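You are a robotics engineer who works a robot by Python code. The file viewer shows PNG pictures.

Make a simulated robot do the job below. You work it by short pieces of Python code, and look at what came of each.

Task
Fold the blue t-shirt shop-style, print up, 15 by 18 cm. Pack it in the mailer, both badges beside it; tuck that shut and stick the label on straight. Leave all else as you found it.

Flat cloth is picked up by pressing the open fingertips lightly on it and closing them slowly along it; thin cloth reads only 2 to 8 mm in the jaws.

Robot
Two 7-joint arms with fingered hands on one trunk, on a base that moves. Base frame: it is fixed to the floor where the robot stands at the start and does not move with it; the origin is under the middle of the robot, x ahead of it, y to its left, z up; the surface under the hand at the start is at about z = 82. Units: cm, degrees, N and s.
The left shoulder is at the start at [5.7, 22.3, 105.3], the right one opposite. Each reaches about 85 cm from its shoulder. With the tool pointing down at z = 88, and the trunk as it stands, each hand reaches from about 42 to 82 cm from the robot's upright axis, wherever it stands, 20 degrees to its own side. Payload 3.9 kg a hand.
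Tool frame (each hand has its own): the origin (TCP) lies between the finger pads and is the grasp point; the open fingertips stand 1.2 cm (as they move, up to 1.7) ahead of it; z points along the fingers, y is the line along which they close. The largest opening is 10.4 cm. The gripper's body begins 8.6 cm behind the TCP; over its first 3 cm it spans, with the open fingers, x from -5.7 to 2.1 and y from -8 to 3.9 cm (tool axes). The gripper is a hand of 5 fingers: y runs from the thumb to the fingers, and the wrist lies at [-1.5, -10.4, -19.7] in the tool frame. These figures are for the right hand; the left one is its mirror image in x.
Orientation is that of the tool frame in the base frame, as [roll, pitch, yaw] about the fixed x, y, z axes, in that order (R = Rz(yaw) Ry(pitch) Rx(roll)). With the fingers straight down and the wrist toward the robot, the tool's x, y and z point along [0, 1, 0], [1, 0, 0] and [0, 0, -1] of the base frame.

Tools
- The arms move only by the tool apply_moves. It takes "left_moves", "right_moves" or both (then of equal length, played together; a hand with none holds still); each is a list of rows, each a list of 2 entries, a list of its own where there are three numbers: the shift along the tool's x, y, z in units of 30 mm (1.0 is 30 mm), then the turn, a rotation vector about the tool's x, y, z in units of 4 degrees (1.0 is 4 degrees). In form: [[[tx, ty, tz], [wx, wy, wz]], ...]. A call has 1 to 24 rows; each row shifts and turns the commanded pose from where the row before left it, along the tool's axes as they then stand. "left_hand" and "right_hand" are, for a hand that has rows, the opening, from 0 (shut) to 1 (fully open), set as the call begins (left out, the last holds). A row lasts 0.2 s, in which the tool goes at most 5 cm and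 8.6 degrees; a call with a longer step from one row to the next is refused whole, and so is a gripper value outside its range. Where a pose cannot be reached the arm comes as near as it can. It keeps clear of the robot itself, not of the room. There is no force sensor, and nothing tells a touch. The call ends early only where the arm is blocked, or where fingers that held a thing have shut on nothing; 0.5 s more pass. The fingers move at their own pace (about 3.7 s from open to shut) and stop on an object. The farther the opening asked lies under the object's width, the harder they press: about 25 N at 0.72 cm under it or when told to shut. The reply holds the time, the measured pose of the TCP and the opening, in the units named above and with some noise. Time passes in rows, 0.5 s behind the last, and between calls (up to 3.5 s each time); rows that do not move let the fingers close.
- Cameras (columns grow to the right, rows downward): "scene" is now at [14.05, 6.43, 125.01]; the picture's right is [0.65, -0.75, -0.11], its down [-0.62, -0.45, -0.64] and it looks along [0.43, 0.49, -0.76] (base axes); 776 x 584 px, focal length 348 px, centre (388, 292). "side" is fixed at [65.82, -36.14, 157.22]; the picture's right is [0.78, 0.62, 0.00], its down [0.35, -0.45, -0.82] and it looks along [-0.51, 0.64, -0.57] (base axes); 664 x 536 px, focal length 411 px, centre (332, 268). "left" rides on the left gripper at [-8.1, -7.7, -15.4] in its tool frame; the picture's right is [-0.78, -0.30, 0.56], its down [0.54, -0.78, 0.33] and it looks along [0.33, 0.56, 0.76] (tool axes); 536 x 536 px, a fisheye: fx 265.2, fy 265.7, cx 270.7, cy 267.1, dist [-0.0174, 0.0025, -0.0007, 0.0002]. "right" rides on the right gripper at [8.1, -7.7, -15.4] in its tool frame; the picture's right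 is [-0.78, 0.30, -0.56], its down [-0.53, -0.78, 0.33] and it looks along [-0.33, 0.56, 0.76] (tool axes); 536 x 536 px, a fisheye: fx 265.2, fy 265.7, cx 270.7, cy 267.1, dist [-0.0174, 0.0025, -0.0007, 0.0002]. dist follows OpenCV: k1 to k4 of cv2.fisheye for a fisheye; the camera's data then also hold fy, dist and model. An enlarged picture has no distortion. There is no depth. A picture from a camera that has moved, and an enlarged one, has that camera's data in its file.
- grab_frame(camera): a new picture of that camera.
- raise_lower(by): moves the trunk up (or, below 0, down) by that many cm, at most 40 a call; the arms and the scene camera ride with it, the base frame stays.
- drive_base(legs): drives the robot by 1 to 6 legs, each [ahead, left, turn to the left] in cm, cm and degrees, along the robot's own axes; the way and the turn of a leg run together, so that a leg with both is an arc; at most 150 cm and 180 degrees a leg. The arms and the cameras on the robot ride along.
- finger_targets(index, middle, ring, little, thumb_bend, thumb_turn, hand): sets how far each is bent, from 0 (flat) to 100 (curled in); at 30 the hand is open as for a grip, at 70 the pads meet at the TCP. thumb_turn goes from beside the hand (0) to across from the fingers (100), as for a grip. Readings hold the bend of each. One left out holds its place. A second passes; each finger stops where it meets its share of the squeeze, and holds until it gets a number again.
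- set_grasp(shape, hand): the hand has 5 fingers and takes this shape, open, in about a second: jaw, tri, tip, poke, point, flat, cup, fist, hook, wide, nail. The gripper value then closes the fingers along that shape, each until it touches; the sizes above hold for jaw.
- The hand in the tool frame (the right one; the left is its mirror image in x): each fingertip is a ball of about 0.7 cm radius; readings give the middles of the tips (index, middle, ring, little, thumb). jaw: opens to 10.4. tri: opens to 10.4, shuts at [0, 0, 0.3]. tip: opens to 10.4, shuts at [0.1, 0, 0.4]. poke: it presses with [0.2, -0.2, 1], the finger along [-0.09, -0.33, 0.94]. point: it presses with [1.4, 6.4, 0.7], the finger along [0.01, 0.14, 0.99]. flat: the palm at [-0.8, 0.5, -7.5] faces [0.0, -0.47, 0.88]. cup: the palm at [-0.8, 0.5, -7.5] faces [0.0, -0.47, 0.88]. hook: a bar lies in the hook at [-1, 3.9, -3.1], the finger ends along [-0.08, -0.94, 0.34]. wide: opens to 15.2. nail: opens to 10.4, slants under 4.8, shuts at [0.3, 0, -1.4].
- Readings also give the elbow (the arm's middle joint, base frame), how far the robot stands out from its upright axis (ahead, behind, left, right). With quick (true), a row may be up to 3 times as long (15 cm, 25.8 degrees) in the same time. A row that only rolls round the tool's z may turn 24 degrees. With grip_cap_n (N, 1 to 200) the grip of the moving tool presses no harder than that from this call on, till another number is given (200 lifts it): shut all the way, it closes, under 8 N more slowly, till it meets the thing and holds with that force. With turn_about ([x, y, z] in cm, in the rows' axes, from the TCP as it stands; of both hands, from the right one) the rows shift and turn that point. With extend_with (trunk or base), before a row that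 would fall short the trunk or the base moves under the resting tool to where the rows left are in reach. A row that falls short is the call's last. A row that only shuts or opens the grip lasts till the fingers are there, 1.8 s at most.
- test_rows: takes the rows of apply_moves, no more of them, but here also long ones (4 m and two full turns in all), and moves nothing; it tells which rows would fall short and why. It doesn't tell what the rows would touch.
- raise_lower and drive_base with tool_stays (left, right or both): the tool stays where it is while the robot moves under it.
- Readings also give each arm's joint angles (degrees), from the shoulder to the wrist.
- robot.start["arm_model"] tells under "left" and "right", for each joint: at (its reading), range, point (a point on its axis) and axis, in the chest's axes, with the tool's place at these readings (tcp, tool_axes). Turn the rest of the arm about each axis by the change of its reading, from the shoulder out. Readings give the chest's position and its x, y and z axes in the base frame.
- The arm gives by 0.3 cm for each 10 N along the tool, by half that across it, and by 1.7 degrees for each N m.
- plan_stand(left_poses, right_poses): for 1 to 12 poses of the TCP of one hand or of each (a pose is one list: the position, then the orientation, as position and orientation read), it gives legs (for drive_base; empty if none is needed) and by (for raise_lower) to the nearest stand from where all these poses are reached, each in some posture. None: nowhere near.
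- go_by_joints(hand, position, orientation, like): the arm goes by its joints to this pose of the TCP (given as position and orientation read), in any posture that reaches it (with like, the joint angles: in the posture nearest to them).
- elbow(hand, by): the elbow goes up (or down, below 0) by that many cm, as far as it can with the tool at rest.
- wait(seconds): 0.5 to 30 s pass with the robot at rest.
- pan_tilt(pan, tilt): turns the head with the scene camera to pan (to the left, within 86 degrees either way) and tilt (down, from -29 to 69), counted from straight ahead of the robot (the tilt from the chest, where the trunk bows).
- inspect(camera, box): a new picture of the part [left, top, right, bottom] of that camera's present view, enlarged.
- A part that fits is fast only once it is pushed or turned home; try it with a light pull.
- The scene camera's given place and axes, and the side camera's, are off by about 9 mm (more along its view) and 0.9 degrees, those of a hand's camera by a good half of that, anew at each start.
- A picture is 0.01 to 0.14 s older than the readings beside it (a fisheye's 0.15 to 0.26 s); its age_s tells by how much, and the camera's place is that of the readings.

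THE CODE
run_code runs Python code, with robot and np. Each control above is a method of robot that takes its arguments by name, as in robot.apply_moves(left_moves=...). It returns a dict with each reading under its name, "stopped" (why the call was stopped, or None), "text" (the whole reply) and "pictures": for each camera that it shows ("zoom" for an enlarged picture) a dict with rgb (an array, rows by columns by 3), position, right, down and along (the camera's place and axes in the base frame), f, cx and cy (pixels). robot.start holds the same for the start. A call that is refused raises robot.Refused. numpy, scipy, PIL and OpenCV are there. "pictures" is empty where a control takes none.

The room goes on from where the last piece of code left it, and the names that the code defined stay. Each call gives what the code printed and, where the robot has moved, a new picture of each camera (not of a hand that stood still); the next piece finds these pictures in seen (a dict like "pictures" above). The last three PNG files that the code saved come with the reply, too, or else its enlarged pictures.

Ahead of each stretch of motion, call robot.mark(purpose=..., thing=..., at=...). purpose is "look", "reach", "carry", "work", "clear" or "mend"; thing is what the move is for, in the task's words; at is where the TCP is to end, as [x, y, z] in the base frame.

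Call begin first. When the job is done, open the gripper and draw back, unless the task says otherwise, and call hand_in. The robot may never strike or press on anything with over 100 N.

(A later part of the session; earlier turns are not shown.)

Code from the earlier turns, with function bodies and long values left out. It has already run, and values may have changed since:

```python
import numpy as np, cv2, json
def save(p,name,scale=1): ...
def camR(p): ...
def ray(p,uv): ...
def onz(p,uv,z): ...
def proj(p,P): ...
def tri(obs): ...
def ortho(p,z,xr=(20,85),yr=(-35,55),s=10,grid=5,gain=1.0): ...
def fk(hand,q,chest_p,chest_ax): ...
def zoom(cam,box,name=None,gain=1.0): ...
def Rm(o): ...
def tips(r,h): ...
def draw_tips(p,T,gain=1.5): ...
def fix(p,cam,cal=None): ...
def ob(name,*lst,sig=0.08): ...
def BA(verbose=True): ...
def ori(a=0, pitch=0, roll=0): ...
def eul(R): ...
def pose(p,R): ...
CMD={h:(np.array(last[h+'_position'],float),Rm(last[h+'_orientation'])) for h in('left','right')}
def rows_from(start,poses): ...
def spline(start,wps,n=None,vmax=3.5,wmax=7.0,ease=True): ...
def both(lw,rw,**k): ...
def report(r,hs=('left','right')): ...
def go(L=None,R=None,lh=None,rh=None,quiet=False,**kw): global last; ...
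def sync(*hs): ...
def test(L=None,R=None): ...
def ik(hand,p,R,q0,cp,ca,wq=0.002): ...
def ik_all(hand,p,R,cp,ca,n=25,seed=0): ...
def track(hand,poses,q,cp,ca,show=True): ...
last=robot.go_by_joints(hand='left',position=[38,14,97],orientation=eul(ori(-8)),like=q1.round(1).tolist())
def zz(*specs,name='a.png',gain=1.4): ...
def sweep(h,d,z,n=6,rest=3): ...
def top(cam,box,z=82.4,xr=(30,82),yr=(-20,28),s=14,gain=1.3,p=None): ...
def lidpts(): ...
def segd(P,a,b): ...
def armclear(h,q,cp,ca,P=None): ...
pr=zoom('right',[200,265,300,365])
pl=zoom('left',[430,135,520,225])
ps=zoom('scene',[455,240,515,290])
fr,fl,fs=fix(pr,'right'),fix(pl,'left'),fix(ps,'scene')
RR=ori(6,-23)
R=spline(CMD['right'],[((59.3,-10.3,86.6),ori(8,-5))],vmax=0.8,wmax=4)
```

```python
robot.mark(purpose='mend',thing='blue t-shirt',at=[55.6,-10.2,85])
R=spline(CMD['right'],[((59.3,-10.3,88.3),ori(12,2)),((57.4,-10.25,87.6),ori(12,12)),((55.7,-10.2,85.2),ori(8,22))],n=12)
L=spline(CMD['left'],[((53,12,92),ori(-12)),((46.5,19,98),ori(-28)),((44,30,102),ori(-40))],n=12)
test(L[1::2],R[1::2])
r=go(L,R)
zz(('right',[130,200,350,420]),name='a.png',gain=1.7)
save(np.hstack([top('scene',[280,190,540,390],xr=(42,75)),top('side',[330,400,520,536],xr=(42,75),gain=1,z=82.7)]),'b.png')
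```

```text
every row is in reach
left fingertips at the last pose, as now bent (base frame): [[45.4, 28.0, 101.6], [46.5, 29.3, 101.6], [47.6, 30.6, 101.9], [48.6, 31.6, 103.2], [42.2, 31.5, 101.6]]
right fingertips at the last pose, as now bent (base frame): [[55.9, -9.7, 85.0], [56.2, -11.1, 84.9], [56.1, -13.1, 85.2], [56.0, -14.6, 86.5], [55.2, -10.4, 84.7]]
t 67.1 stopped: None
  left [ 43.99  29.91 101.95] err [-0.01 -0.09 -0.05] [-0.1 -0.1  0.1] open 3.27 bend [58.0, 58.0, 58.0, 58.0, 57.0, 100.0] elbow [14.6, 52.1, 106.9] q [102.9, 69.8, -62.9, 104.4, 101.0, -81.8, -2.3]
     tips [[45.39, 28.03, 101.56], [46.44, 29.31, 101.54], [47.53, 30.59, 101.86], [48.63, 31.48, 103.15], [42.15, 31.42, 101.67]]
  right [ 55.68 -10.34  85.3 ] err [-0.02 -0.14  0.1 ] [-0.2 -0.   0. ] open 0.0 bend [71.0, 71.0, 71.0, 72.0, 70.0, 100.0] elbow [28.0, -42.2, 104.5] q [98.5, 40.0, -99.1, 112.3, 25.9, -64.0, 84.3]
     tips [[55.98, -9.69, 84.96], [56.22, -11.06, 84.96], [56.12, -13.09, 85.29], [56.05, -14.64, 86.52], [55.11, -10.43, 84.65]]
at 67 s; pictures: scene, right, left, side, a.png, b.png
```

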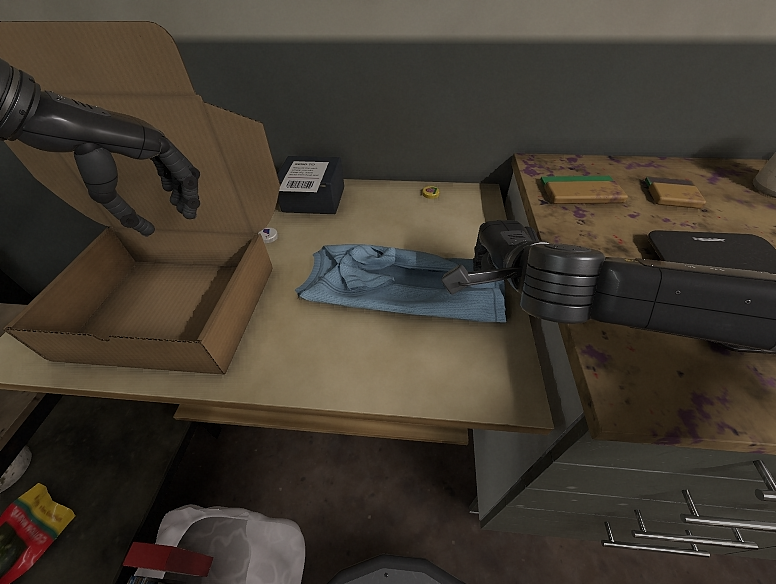

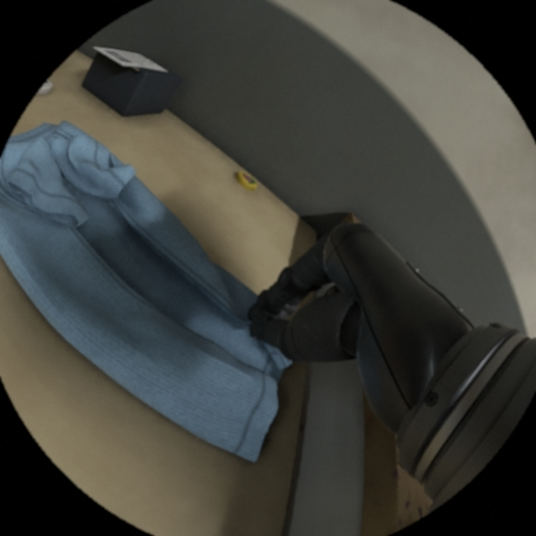

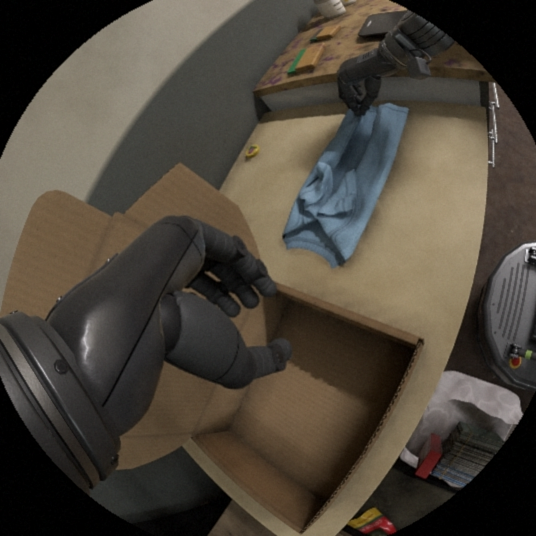

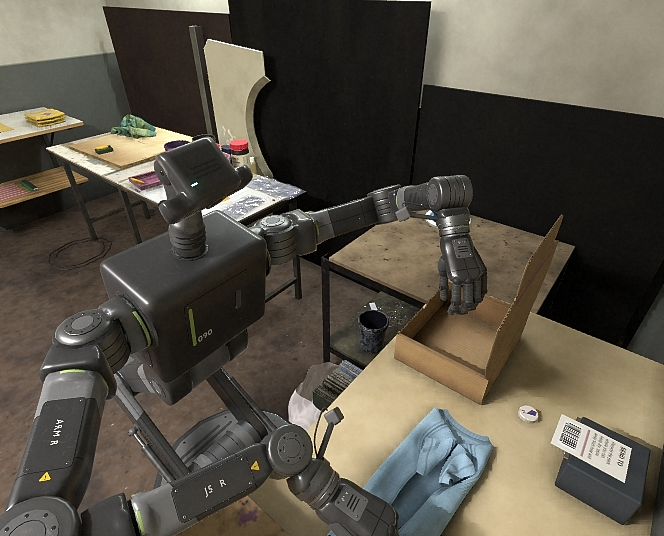

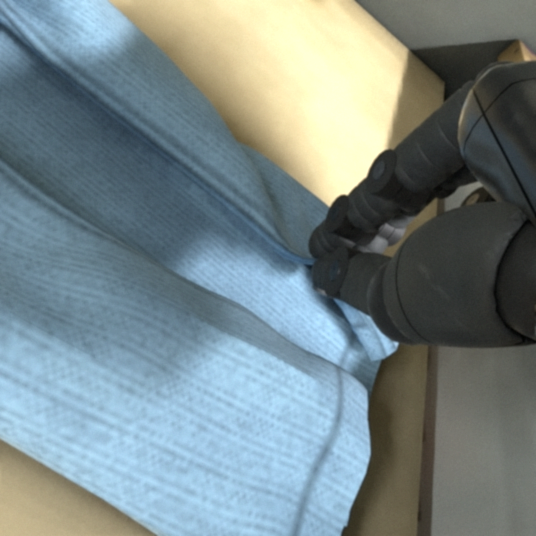

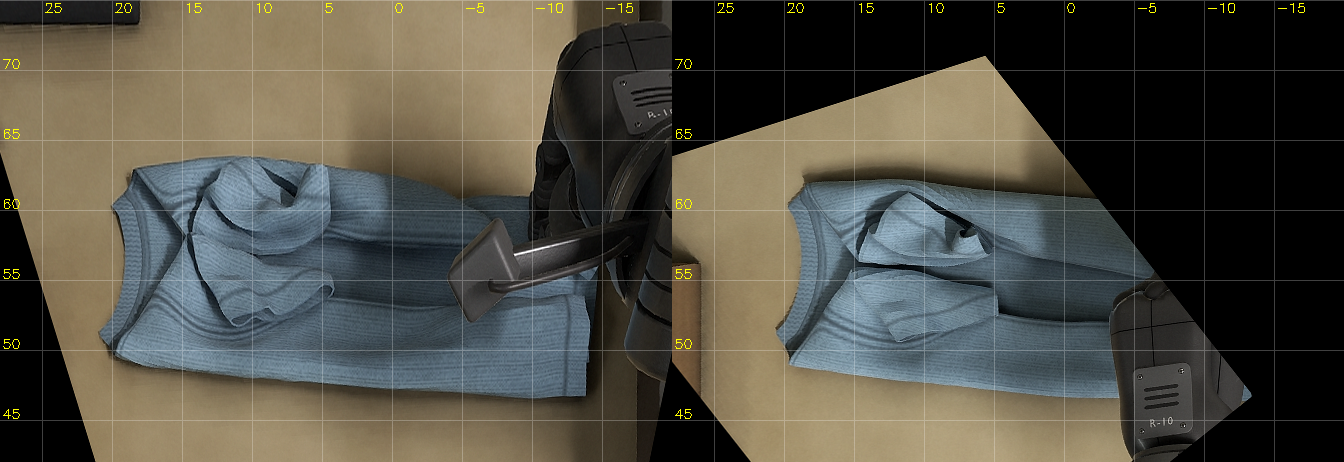

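```python
zoom('left',[270,70,430,280],'c.png',1.4)
robot.mark(purpose='clear',thing='blue t-shirt',at=[53.6,-10.5,88])
R=spline(CMD['right'],[((55.0,-10.25,85.0),ori(8,16)),((54.4,-10.3,85.2),ori(8,10))],n=4,ease=False)
r=go(None,R,rh=0.2,quiet=True)
R=spline(CMD['right'],[((53.9,-10.3,87.3),ori(16,6)),((53.6,-10.0,89.5),ori(50,2)),((53.6,-10.0,89.0),ori(84,2))],n=14)
test(None,R[1::2])
r=go(None,R,rh=0.5)
zoom('left',[270,70,430,280],'a.png',1.4)
save(np.hstack([top('scene',[280,190,540,390],xr=(42,75)),top('right',None,xr=(42,75),gain=1.3,z=82.7)]),'b.png')
```

```text
every row is in reach
right fingertips at the last pose, as now bent (base frame): [[53.1, -8.2, 88.8], [54.8, -8.4, 88.8], [56.5, -8.6, 89.1], [57.9, -8.6, 90.4], [53.4, -12.0, 88.7]]
t 71.8 stopped: None
  right [ 53.59 -10.07  89.14] err [-0.01 -0.07  0.14] [0.3 0.1 0.1] open 5.07 bend [50.0, 50.0, 50.0, 50.0, 51.0, 100.0] elbow [29.7, -39.7, 105.5] q [99.2, 34.8, -83.7, 75.8, 116.3, -67.7, -47.4]
     tips [[53.34, -6.69, 88.81], [55.06, -6.89, 88.89], [56.72, -6.99, 89.12], [58.11, -6.95, 90.52], [53.28, -13.39, 88.72]]
at 72 s; pictures: scene, right, side, c.png, a.png, b.png
```

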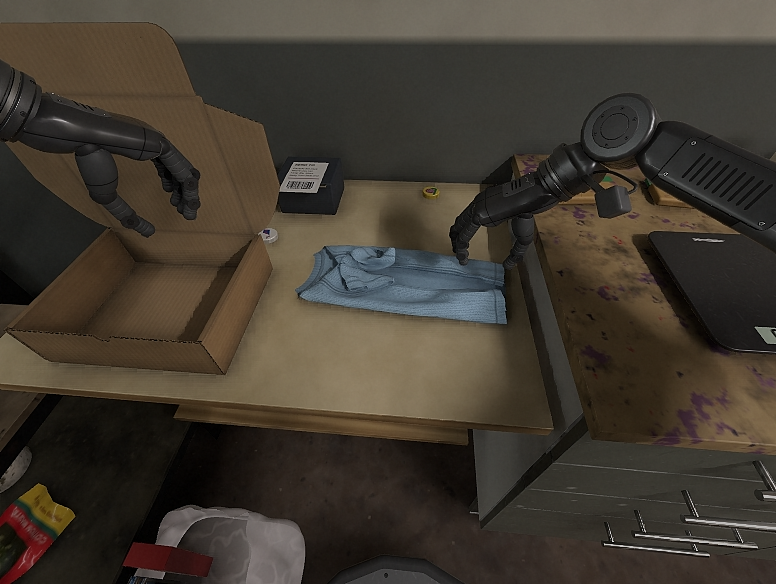

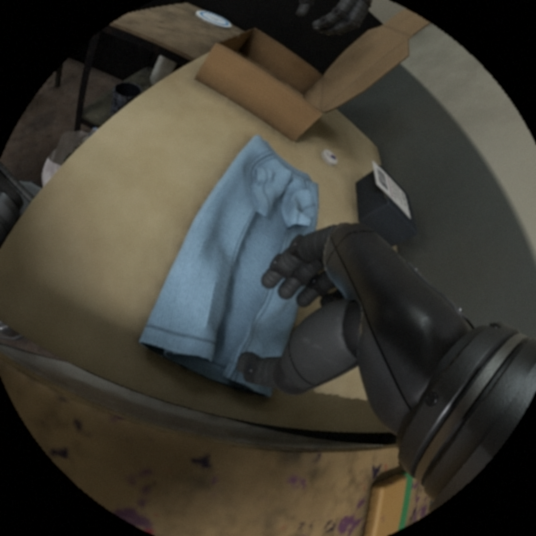

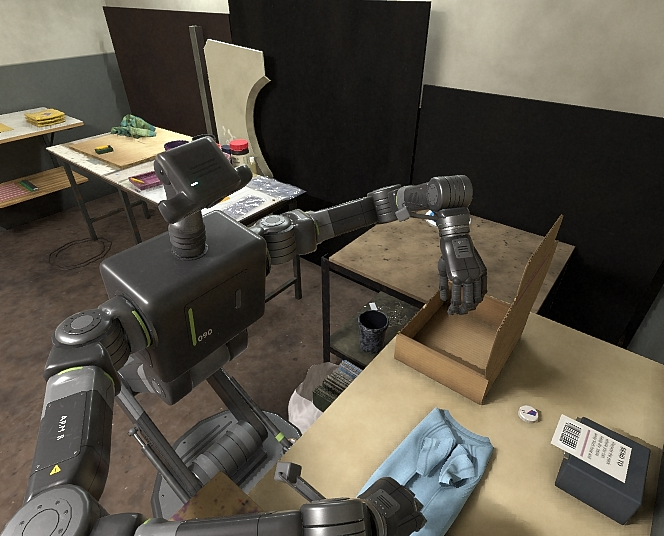

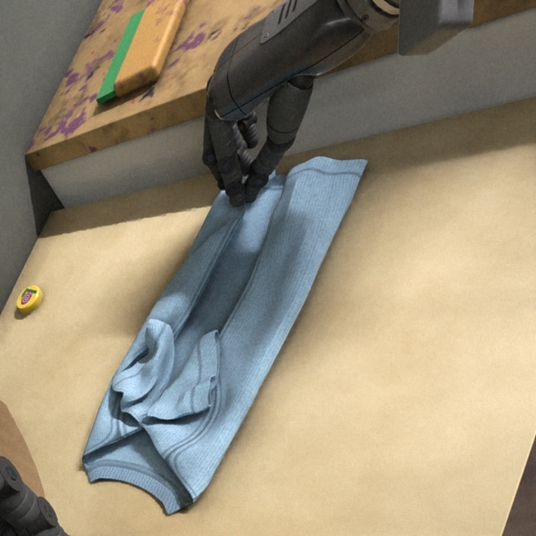

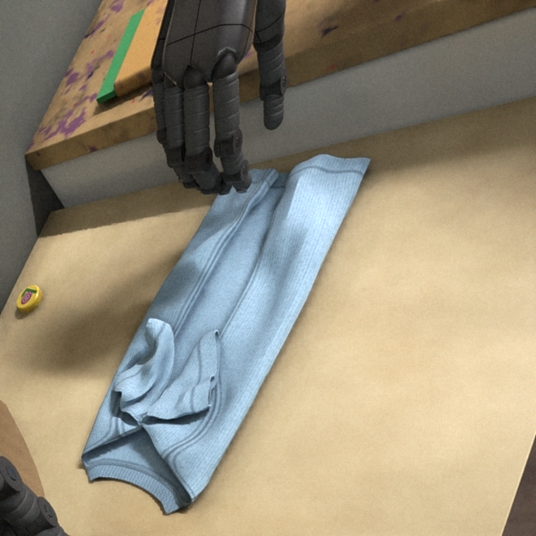

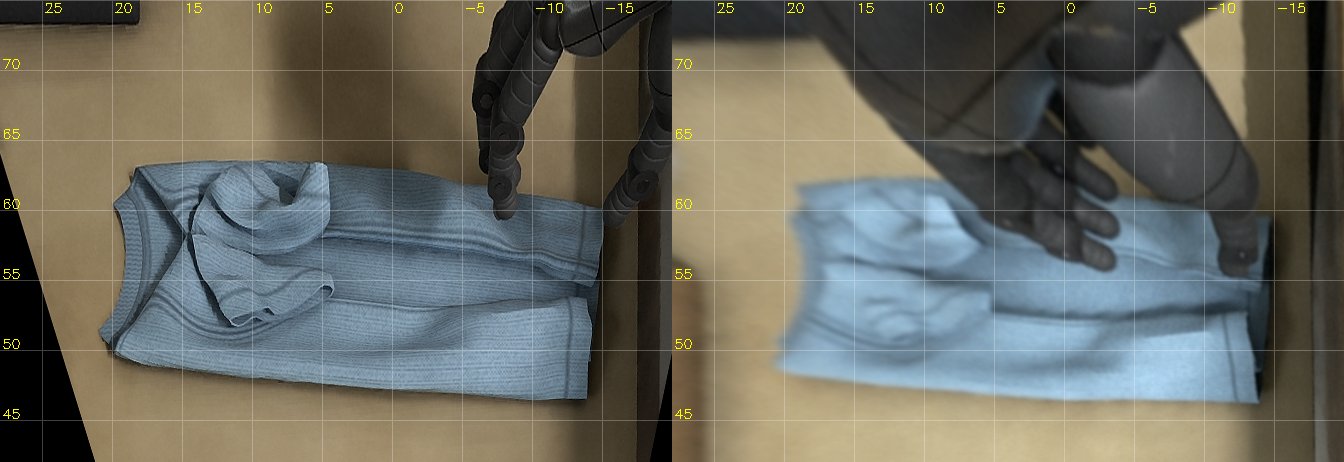

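```python
pr=zoom('right',[130,290,290,450]); pl=zoom('left',[335,85,420,150])
save(np.clip(np.hstack([pr['rgb'],pl['rgb']])*1.8,0,255).astype(np.uint8),'a.png'); ps=zoom('scene',[440,250,530,335],'b.png',1.7)
pz=zoom('side',[380,395,520,515],'c.png',1.1)
```

```text
at 72 s; pictures: a.png, b.png, c.png
```

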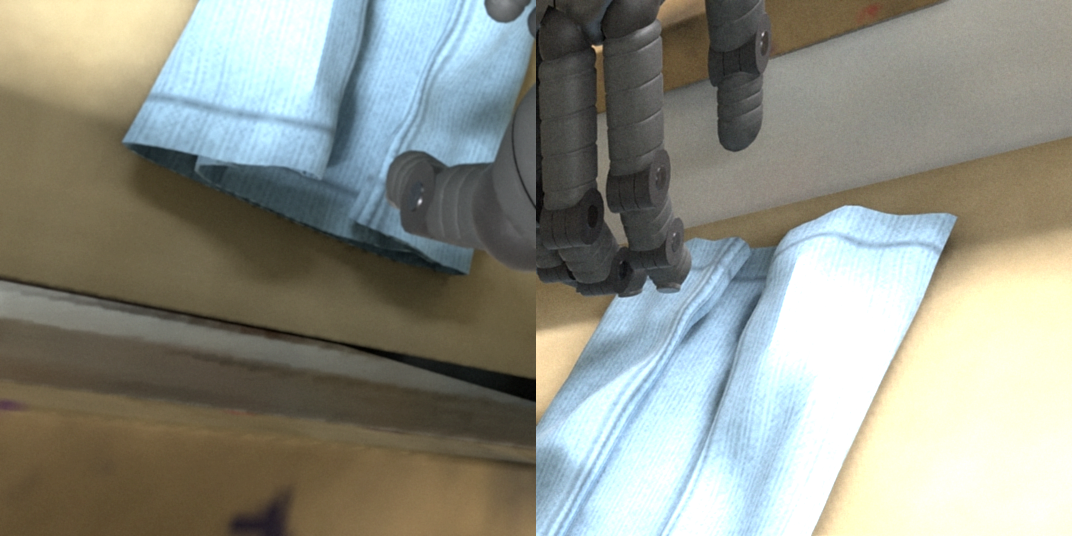

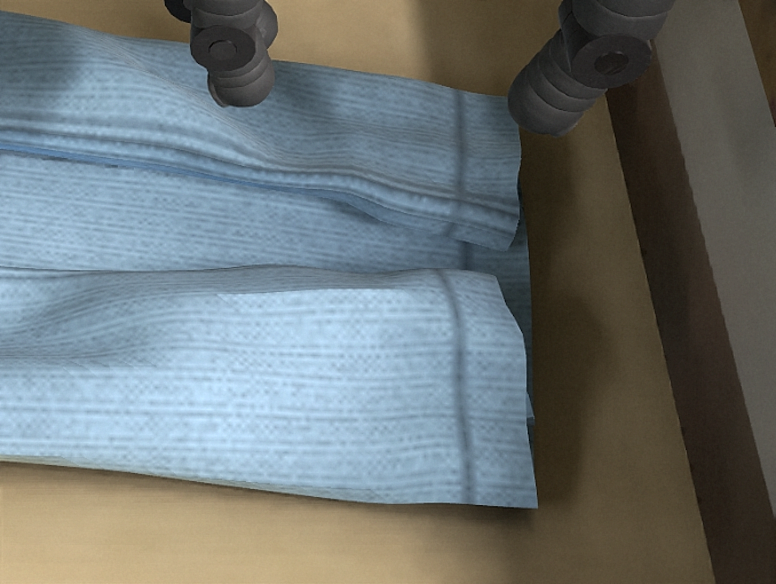

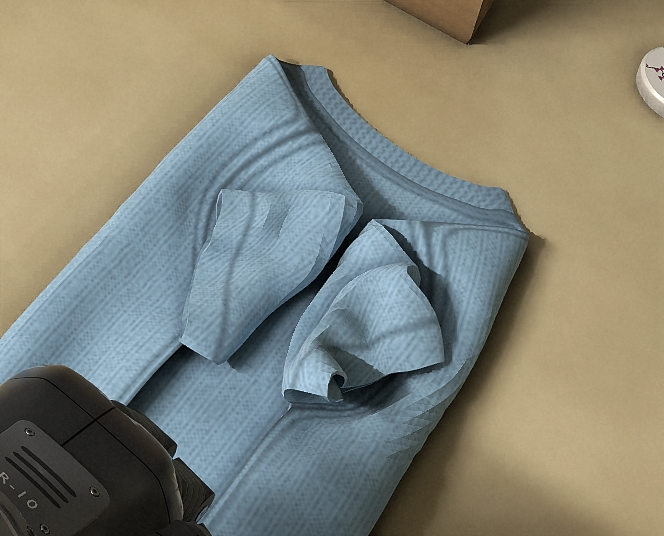

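```python
p=zoom('scene',[440,130,650,290])
def onplane_img(p,O,U,V,ur,vr,s=25,gain=1.8):
    us=np.arange(ur[0],ur[1],1/s); vs=np.arange(vr[1],vr[0],-1/s); A,B=np.meshgrid(us,vs)
    P=np.array(O)+A[...,None]*np.array(U)+B[...,None]*np.array(V)
    uv=proj(p,P).astype(np.float32); im=np.clip(cv2.remap(p['rgb'],uv[...,0],uv[...,1],cv2.INTER_CUBIC)*float(gain),0,255).astype(np.uint8); ov=im.copy()
    for u in range(int(np.ceil(ur[0]/2)*2),int(ur[1])+1,2):
        c=int((u-ur[0])*s); cv2.line(ov,(c,0),(c,im.shape[0]),(255,255,255),1)
        for I in (im,ov): cv2.putText(I,str(u),(c+2,12),0,0.4,(255,255,0),1)
    for v in range(int(np.ceil(vr[0]/2)*2),int(vr[1])+1,2):
        c=int((vr[1]-v)*s); cv2.line(ov,(0,c),(im.shape[1],c),(255,255,255),1)
        for I in (im,ov): cv2.putText(I,str(v),(2,c-2),0,0.4,(255,255,0),1)
    return cv2.addWeighted(im,0.75,ov,0.25,0)
Rr=Rm(last['right_orientation'])
save(onplane_img(fix(p,'scene'),last['right_position'],-Rr[:,1],-Rr[:,2],(-9,18),(-3,26),gain=2.2),'a.png')
ps2=zoom('scene',[500,140,640,460],'b.png',1.2)
sc=fix(seen['scene'],'scene')
for z in (88.6,89): print(onz(sc,(596,437),z),onz(sc,(516,156),z))
```

```text
[ 27.51731478 -18.89117842  88.6       ] [ 88.89439679 -20.36902305  88.6       ]
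[ 27.35651725 -18.67986452  89.        ] [ 88.07391137 -20.14182511  89.        ]
at 72 s; pictures: a.png, b.png
```

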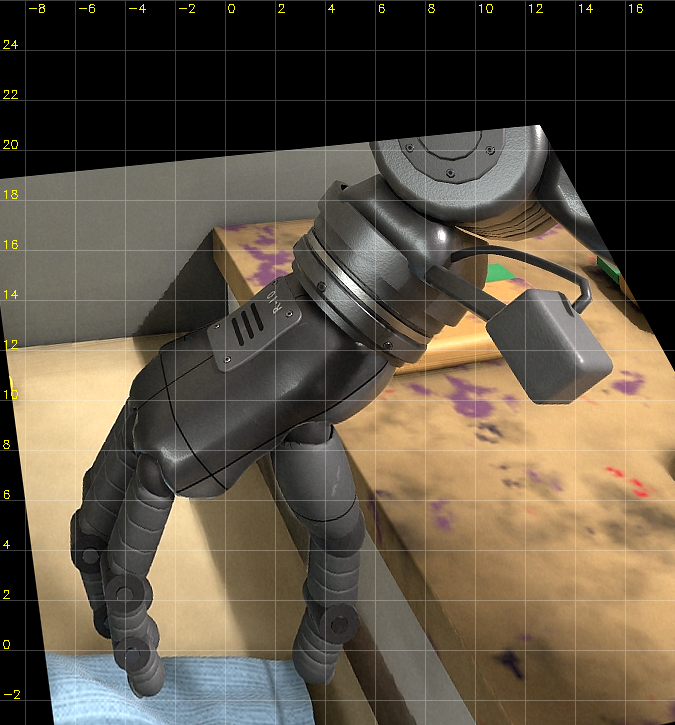

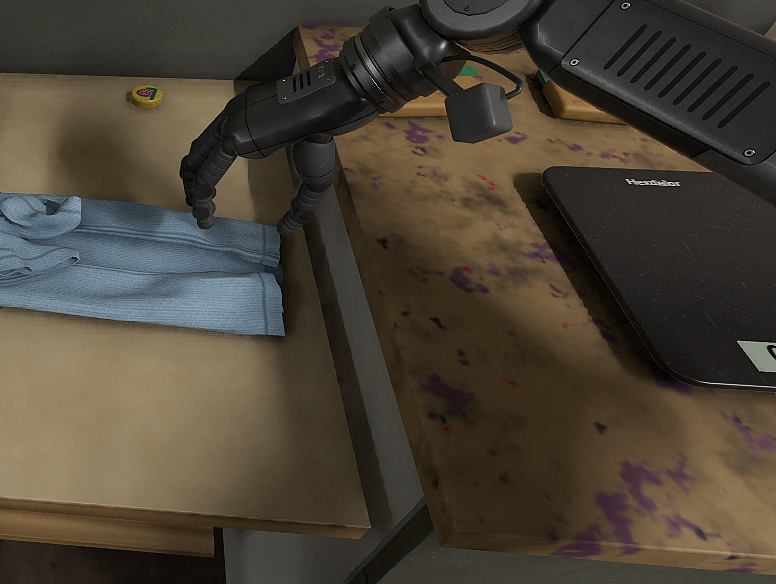

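```python
robot.mark(purpose='reach',thing='blue t-shirt',at=[53.1,-12.3,83.3])
RR=ori(86,3.5)
R=spline(CMD['right'],[((53.1,-12.0,86),RR),((53.1,-12.3,83.3),RR)],vmax=1.3)
r=go(None,R)
zz(('right',[170,220,370,420]),('left',[335,85,420,170]),name='a.png',gain=1.8);
```

```text
t 73.5 stopped: None
  right [ 53.12 -12.46  83.42] err [ 0.02 -0.16  0.12] [-0.1 -0.2 -0.2] open 5.07 bend [50.0, 50.0, 50.0, 50.0, 51.0, 100.0] elbow [28.5, -41.3, 102.11] q [92.0, 38.1, -82.5, 76.6, 115.4, -65.2, -54.6]
     tips [[52.77, -9.08, 83.16], [54.5, -9.24, 83.24], [56.16, -9.29, 83.48], [57.53, -9.23, 84.89], [52.91, -15.78, 82.93]]
at 74 s; pictures: scene, right, side, a.png
```

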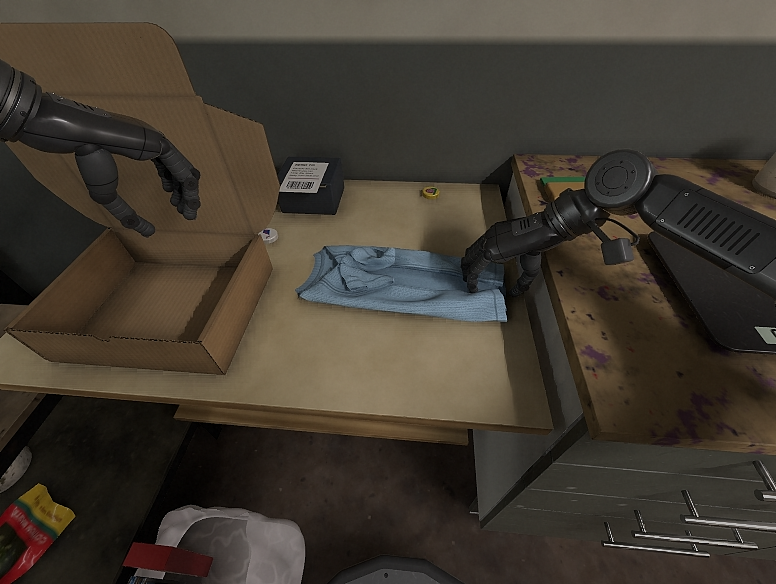

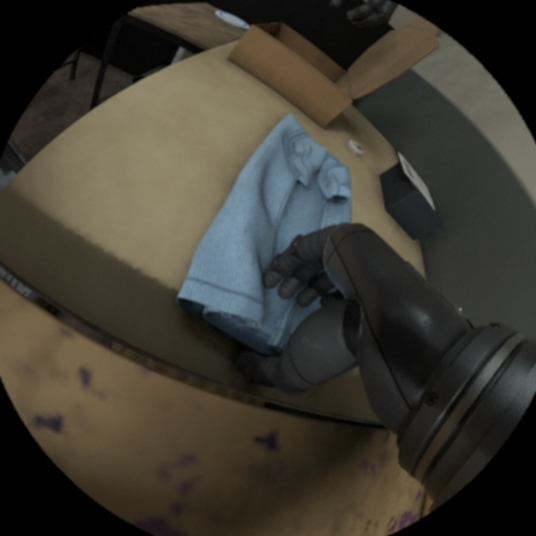

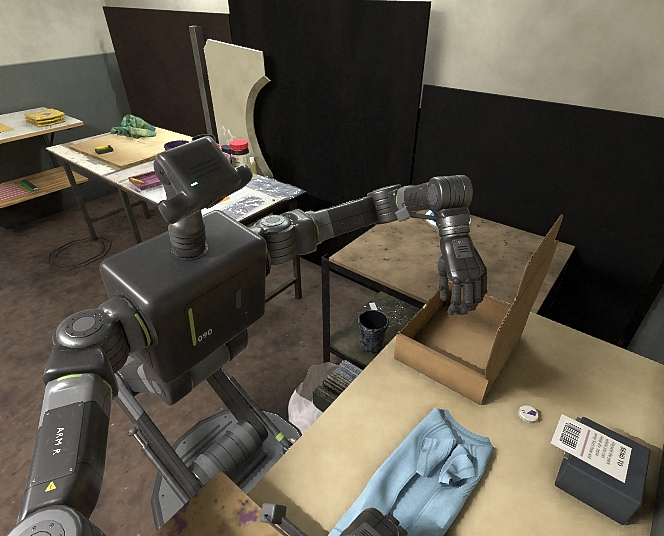

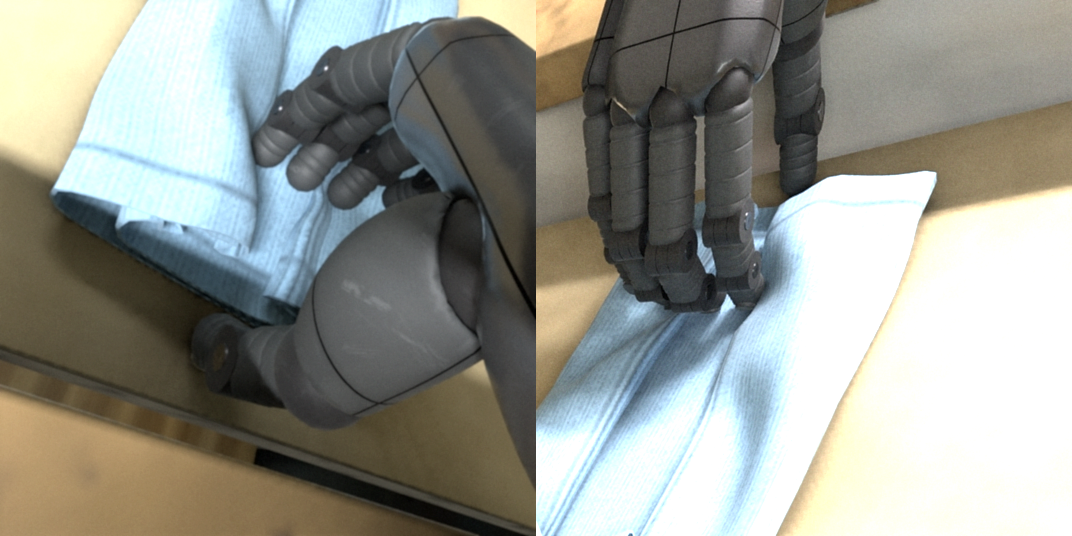

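```python
r=go(None,[((53.1,-12.3,83.2),RR)],quiet=True)
r=go(None,sweep('right',2.6,83.2,n=9,rest=3),rh=0)
zz(('right',[170,220,370,420]),('left',[335,85,420,170]),name='a.png',gain=1.6)
robot.mark(purpose='work',thing='blue t-shirt',at=[53.4,-8.2,87.3])
R=spline(CMD['right'],[((53.4,-8.2,87.3),ori(86,2))],vmax=1.1)
r=go(None,R)
zz(('right',[130,200,370,440]),('left',[320,70,430,180]),name='b.png',gain=1.6)
zoom('scene',[400,200,560,330],'c.png',1.6);
```

```text
t 76.7 stopped: None
  right [53.28 -9.8  83.41] err [-0.   -0.09  0.21] [-0.1 -0.2 -0.2] open 0.0 bend [70.0, 71.0, 72.0, 72.0, 70.0, 100.0] elbow [29.5, -39.8, 102.4] q [92.8, 35.0, -84.0, 76.0, 115.0, -63.3, -52.4]
     tips [[52.64, -9.53, 83.02], [54.5, -9.74, 82.98], [55.96, -9.98, 83.35], [57.57, -10.0, 84.58], [53.36, -10.82, 82.96]]
t 78.7 stopped: None
  right [53.38 -8.29 87.39] err [-0.02 -0.09  0.09] [ 0.2 -0.2 -0.2] open 0.0 bend [70.0, 71.0, 72.0, 72.0, 70.0, 100.0] elbow [30.29, -38.7, 104.8] q [97.8, 32.7, -84.5, 75.7, 115.6, -65.9, -48.2]
     tips [[52.74, -8.03, 87.0], [54.68, -8.37, 86.99], [56.06, -8.47, 87.33], [57.67, -8.47, 88.56], [53.51, -9.25, 86.9]]
at 79 s; pictures: scene, right, side, a.png, b.png, c.png
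```

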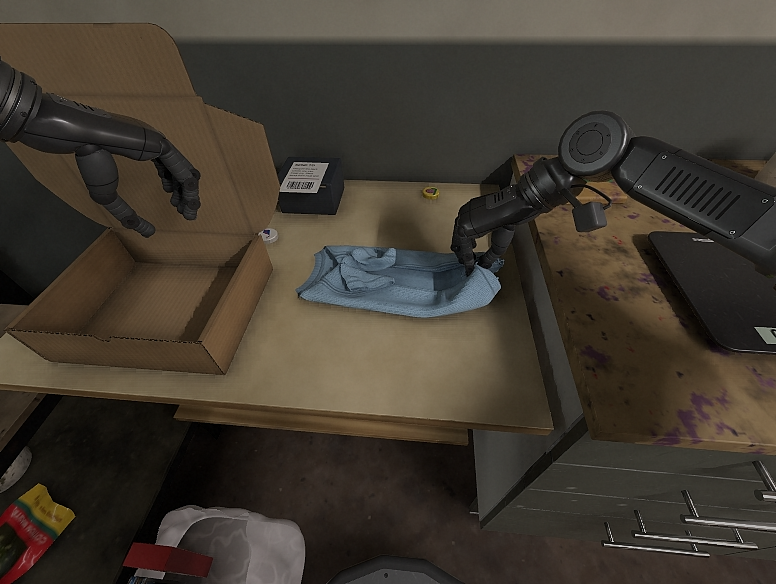

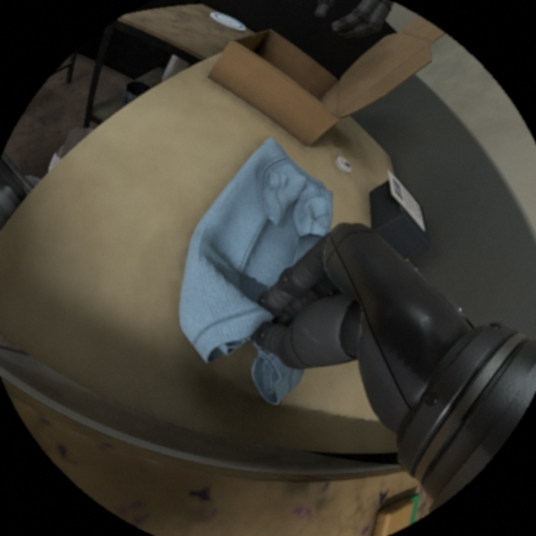

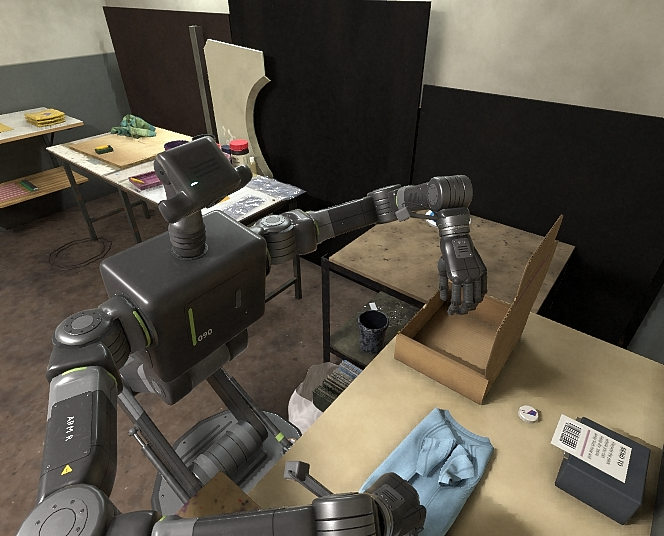

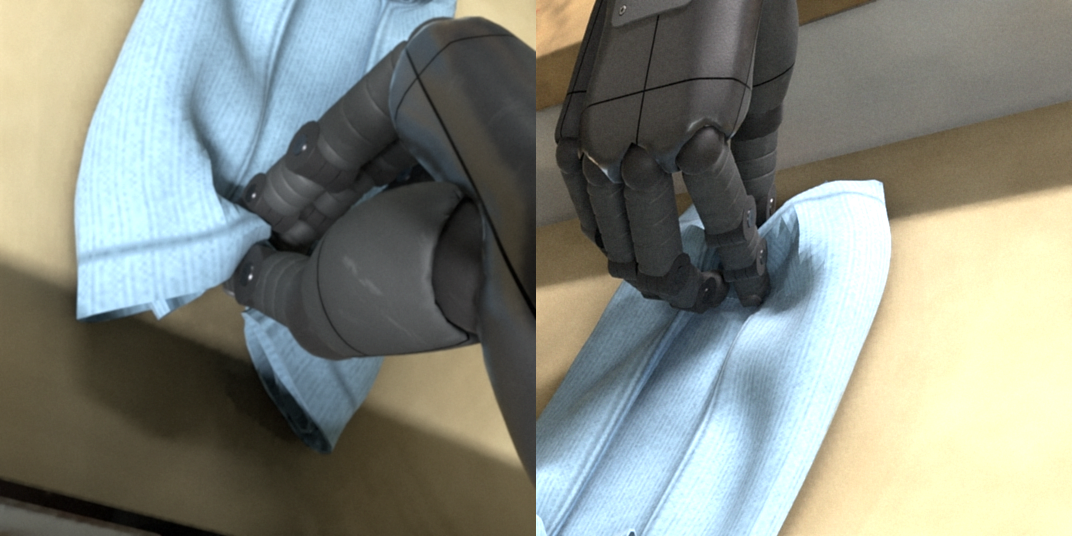

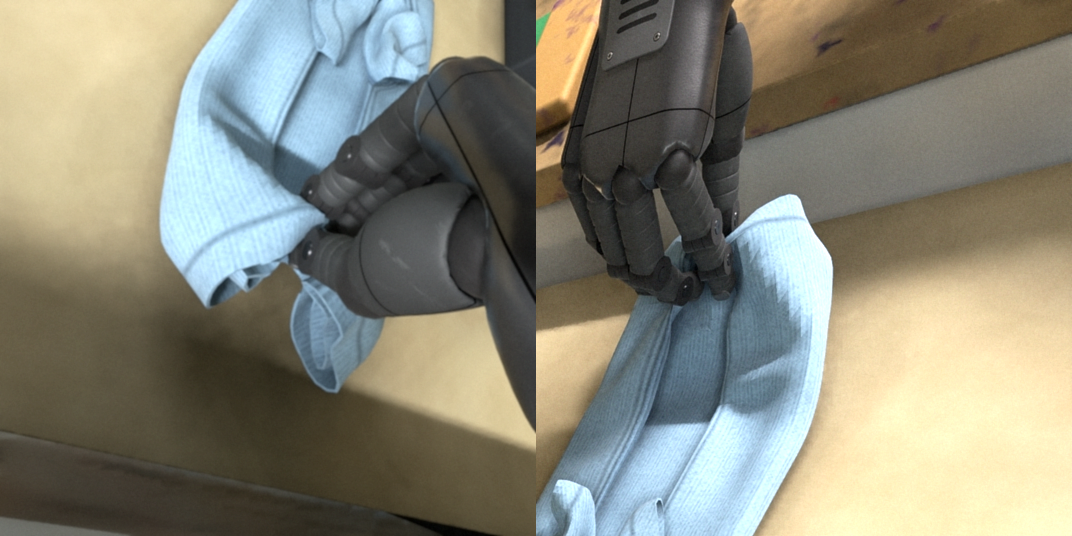

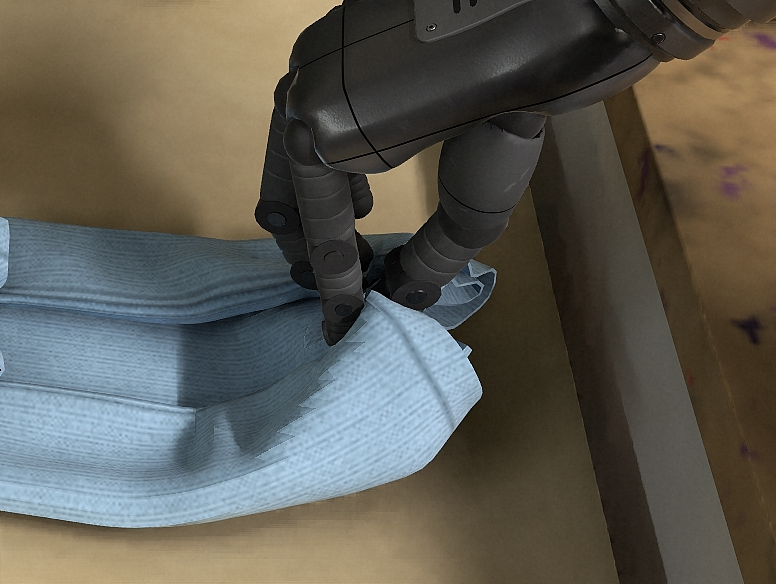

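```python
robot.mark(purpose='work',thing='blue t-shirt',at=[55,13.6,87.3])
R=spline(CMD['right'],[((53.7,-4,91.7),ori(86,0,-1)),((54.1,2,93.4),ori(86,-3,-3)),((54.6,8,92),ori(86,-6,-6)),((54.9,11.7,89.4),ori(86,-9,-8)),((55.0,13.6,87.3),ori(86,-10,-8))],vmax=2.0)
test(None,R)
print(len(R))
```

```text
every row is in reach
right fingertips at the last pose, as now bent (base frame): [[54.4, 13.6, 86.9], [56.3, 13.5, 87.2], [57.6, 13.4, 87.8], [59.1, 13.7, 89.1], [55.1, 12.4, 87.2]]
17
at 79 s; pictures: scene, side
```

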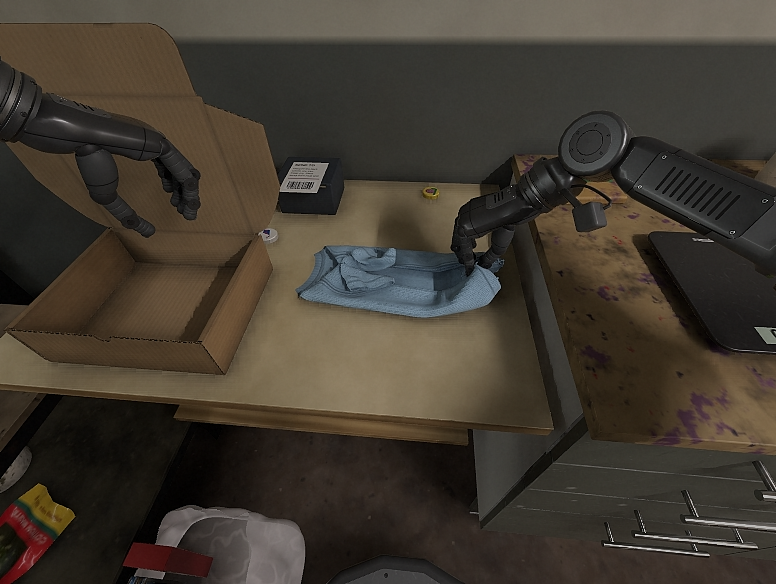

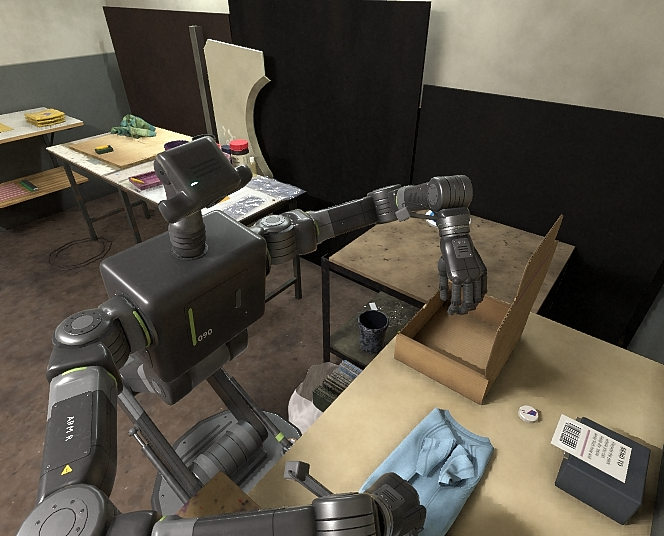

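```python
r=go(None,R)
zz(('right',[110,200,390,480]),('left',[260,110,420,290]),name='a.png',gain=1.4)
save(np.hstack([top('scene',[280,190,540,390],xr=(42,75)),top('side',[330,380,520,536],xr=(42,75),gain=1,z=82.7)]),'b.png')
zoom('scene',[280,200,440,330],'c.png',1.6);
```

```text
t 82.6 stopped: None
  right [55.   13.58 87.42] err [ 0.   -0.02  0.12] [ 0.4 -0.1 -0.1] open 0.0 bend [70.0, 71.0, 72.0, 72.0, 70.0, 100.0] elbow [33.9, -17.1, 107.9] q [104.2, -6.2, -91.9, 48.6, 104.1, -64.2, -36.3]
     tips [[54.43, 13.74, 86.9], [56.1, 13.61, 86.97], [57.67, 13.45, 87.72], [59.12, 13.75, 89.11], [55.02, 12.65, 87.19]]
at 84 s; pictures: scene, right, side, a.png, b.png, c.png
```

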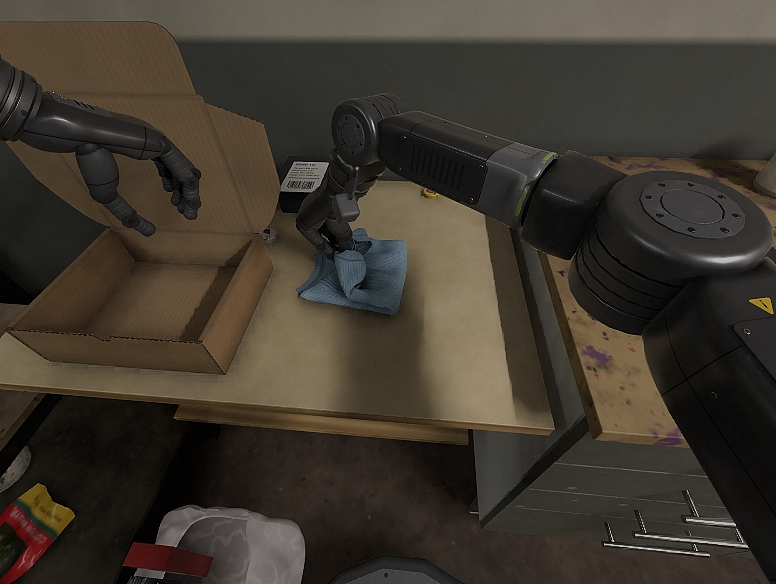

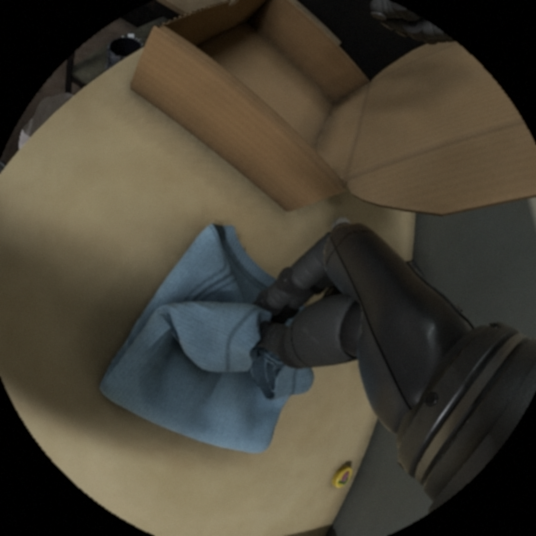

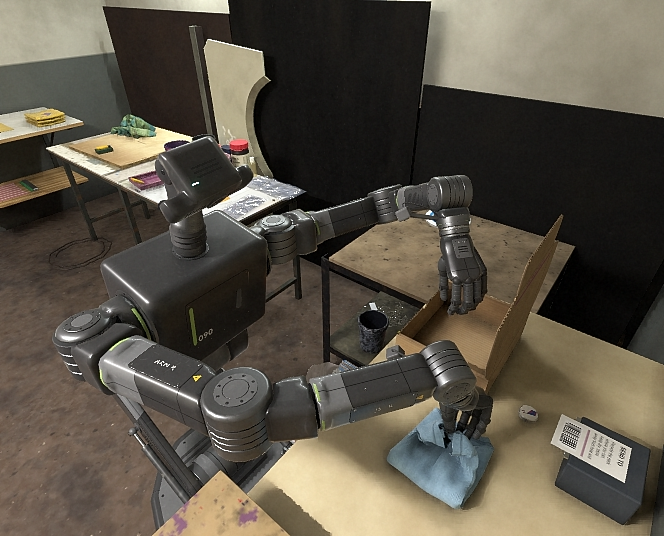

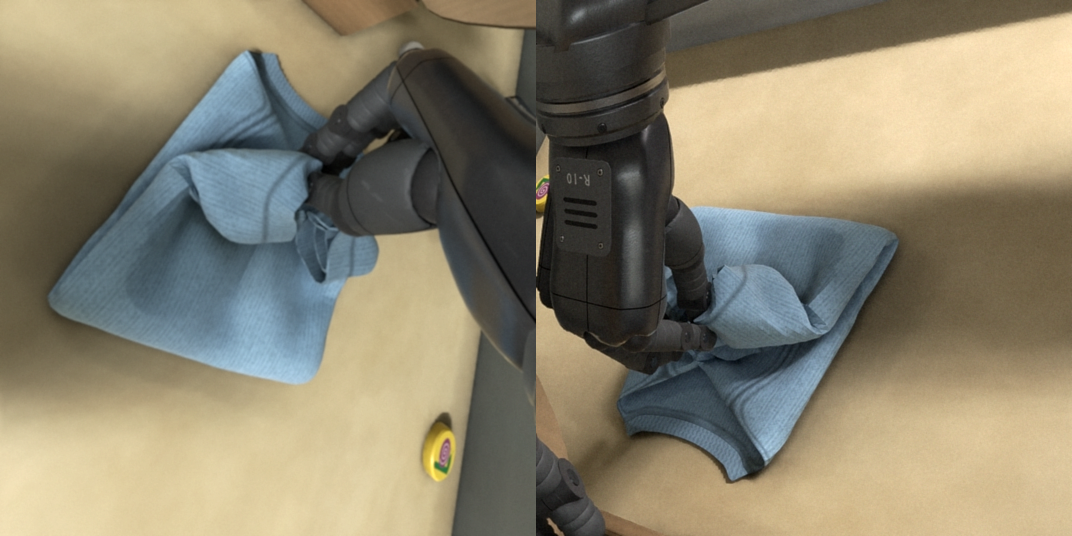

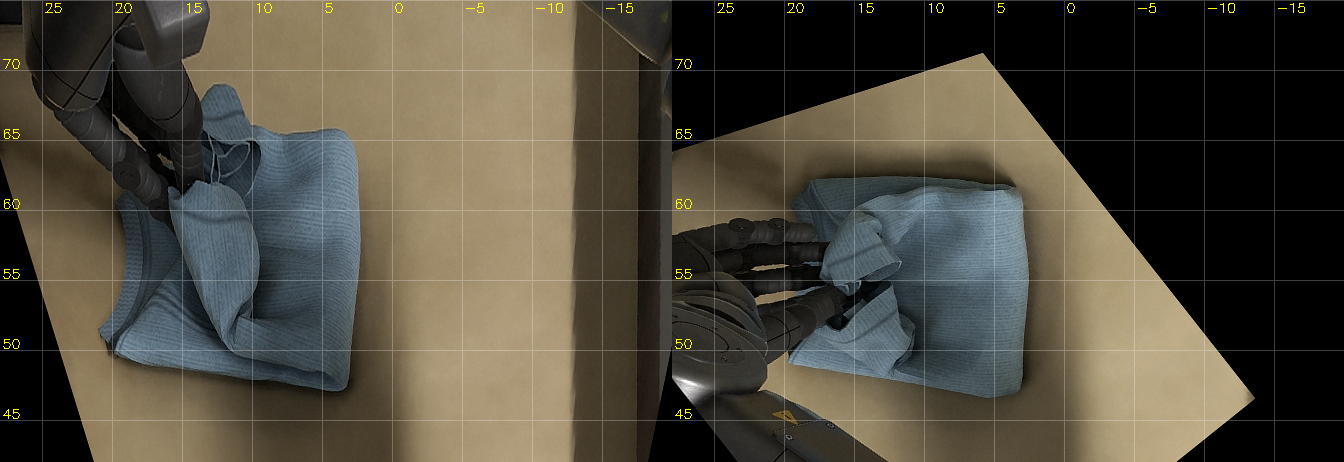

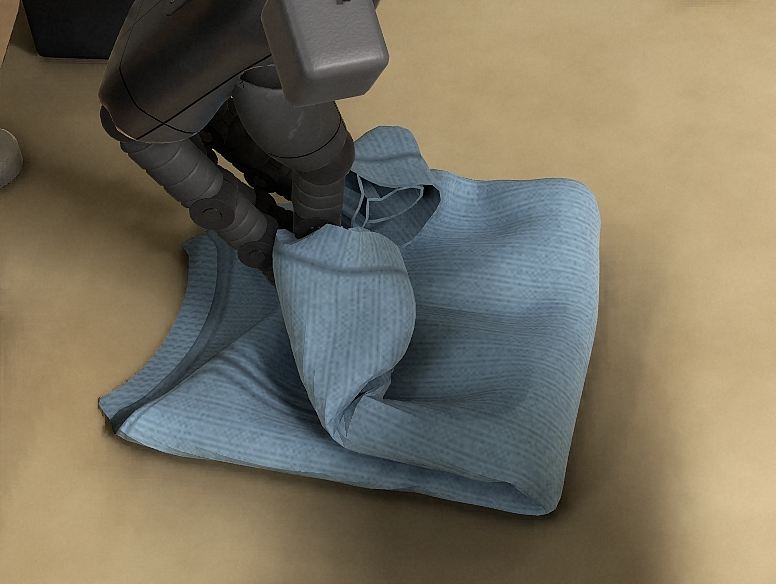

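```python
robot.mark(purpose='work',thing='blue t-shirt',at=[55,15.8,86.6])
R=spline(CMD['right'],[((55.0,14.7,86.7),ori(86,-8,-7)),((55.1,15.9,86.5),ori(86,-2,-6))],n=7,ease=False)
r=go(None,R,rh=0.33)
zz(('right',[110,200,390,480]),('left',[260,110,420,290]),name='a.png',gain=1.4)
zoom('scene',[270,180,430,330],'c.png',1.6); zoom('side',[380,385,520,515],'b.png',1.1);
```

```text
t 86.3 stopped: None
  right [55.08 15.8  86.6 ] err [-0.02 -0.1   0.1 ] [-0.2  0.2  0.1] open 3.48 bend [57.0, 57.0, 57.0, 57.0, 57.0, 100.0] elbow [34.0, -17.1, 105.9] q [100.4, -6.3, -88.1, 47.0, 105.6, -60.2, -39.0]
     tips [[54.68, 18.29, 86.0], [56.36, 18.13, 86.23], [58.0, 18.04, 86.59], [59.44, 18.28, 88.13], [55.01, 13.35, 86.39]]
at 88 s; pictures: scene, right, side, a.png, c.png, b.png
```

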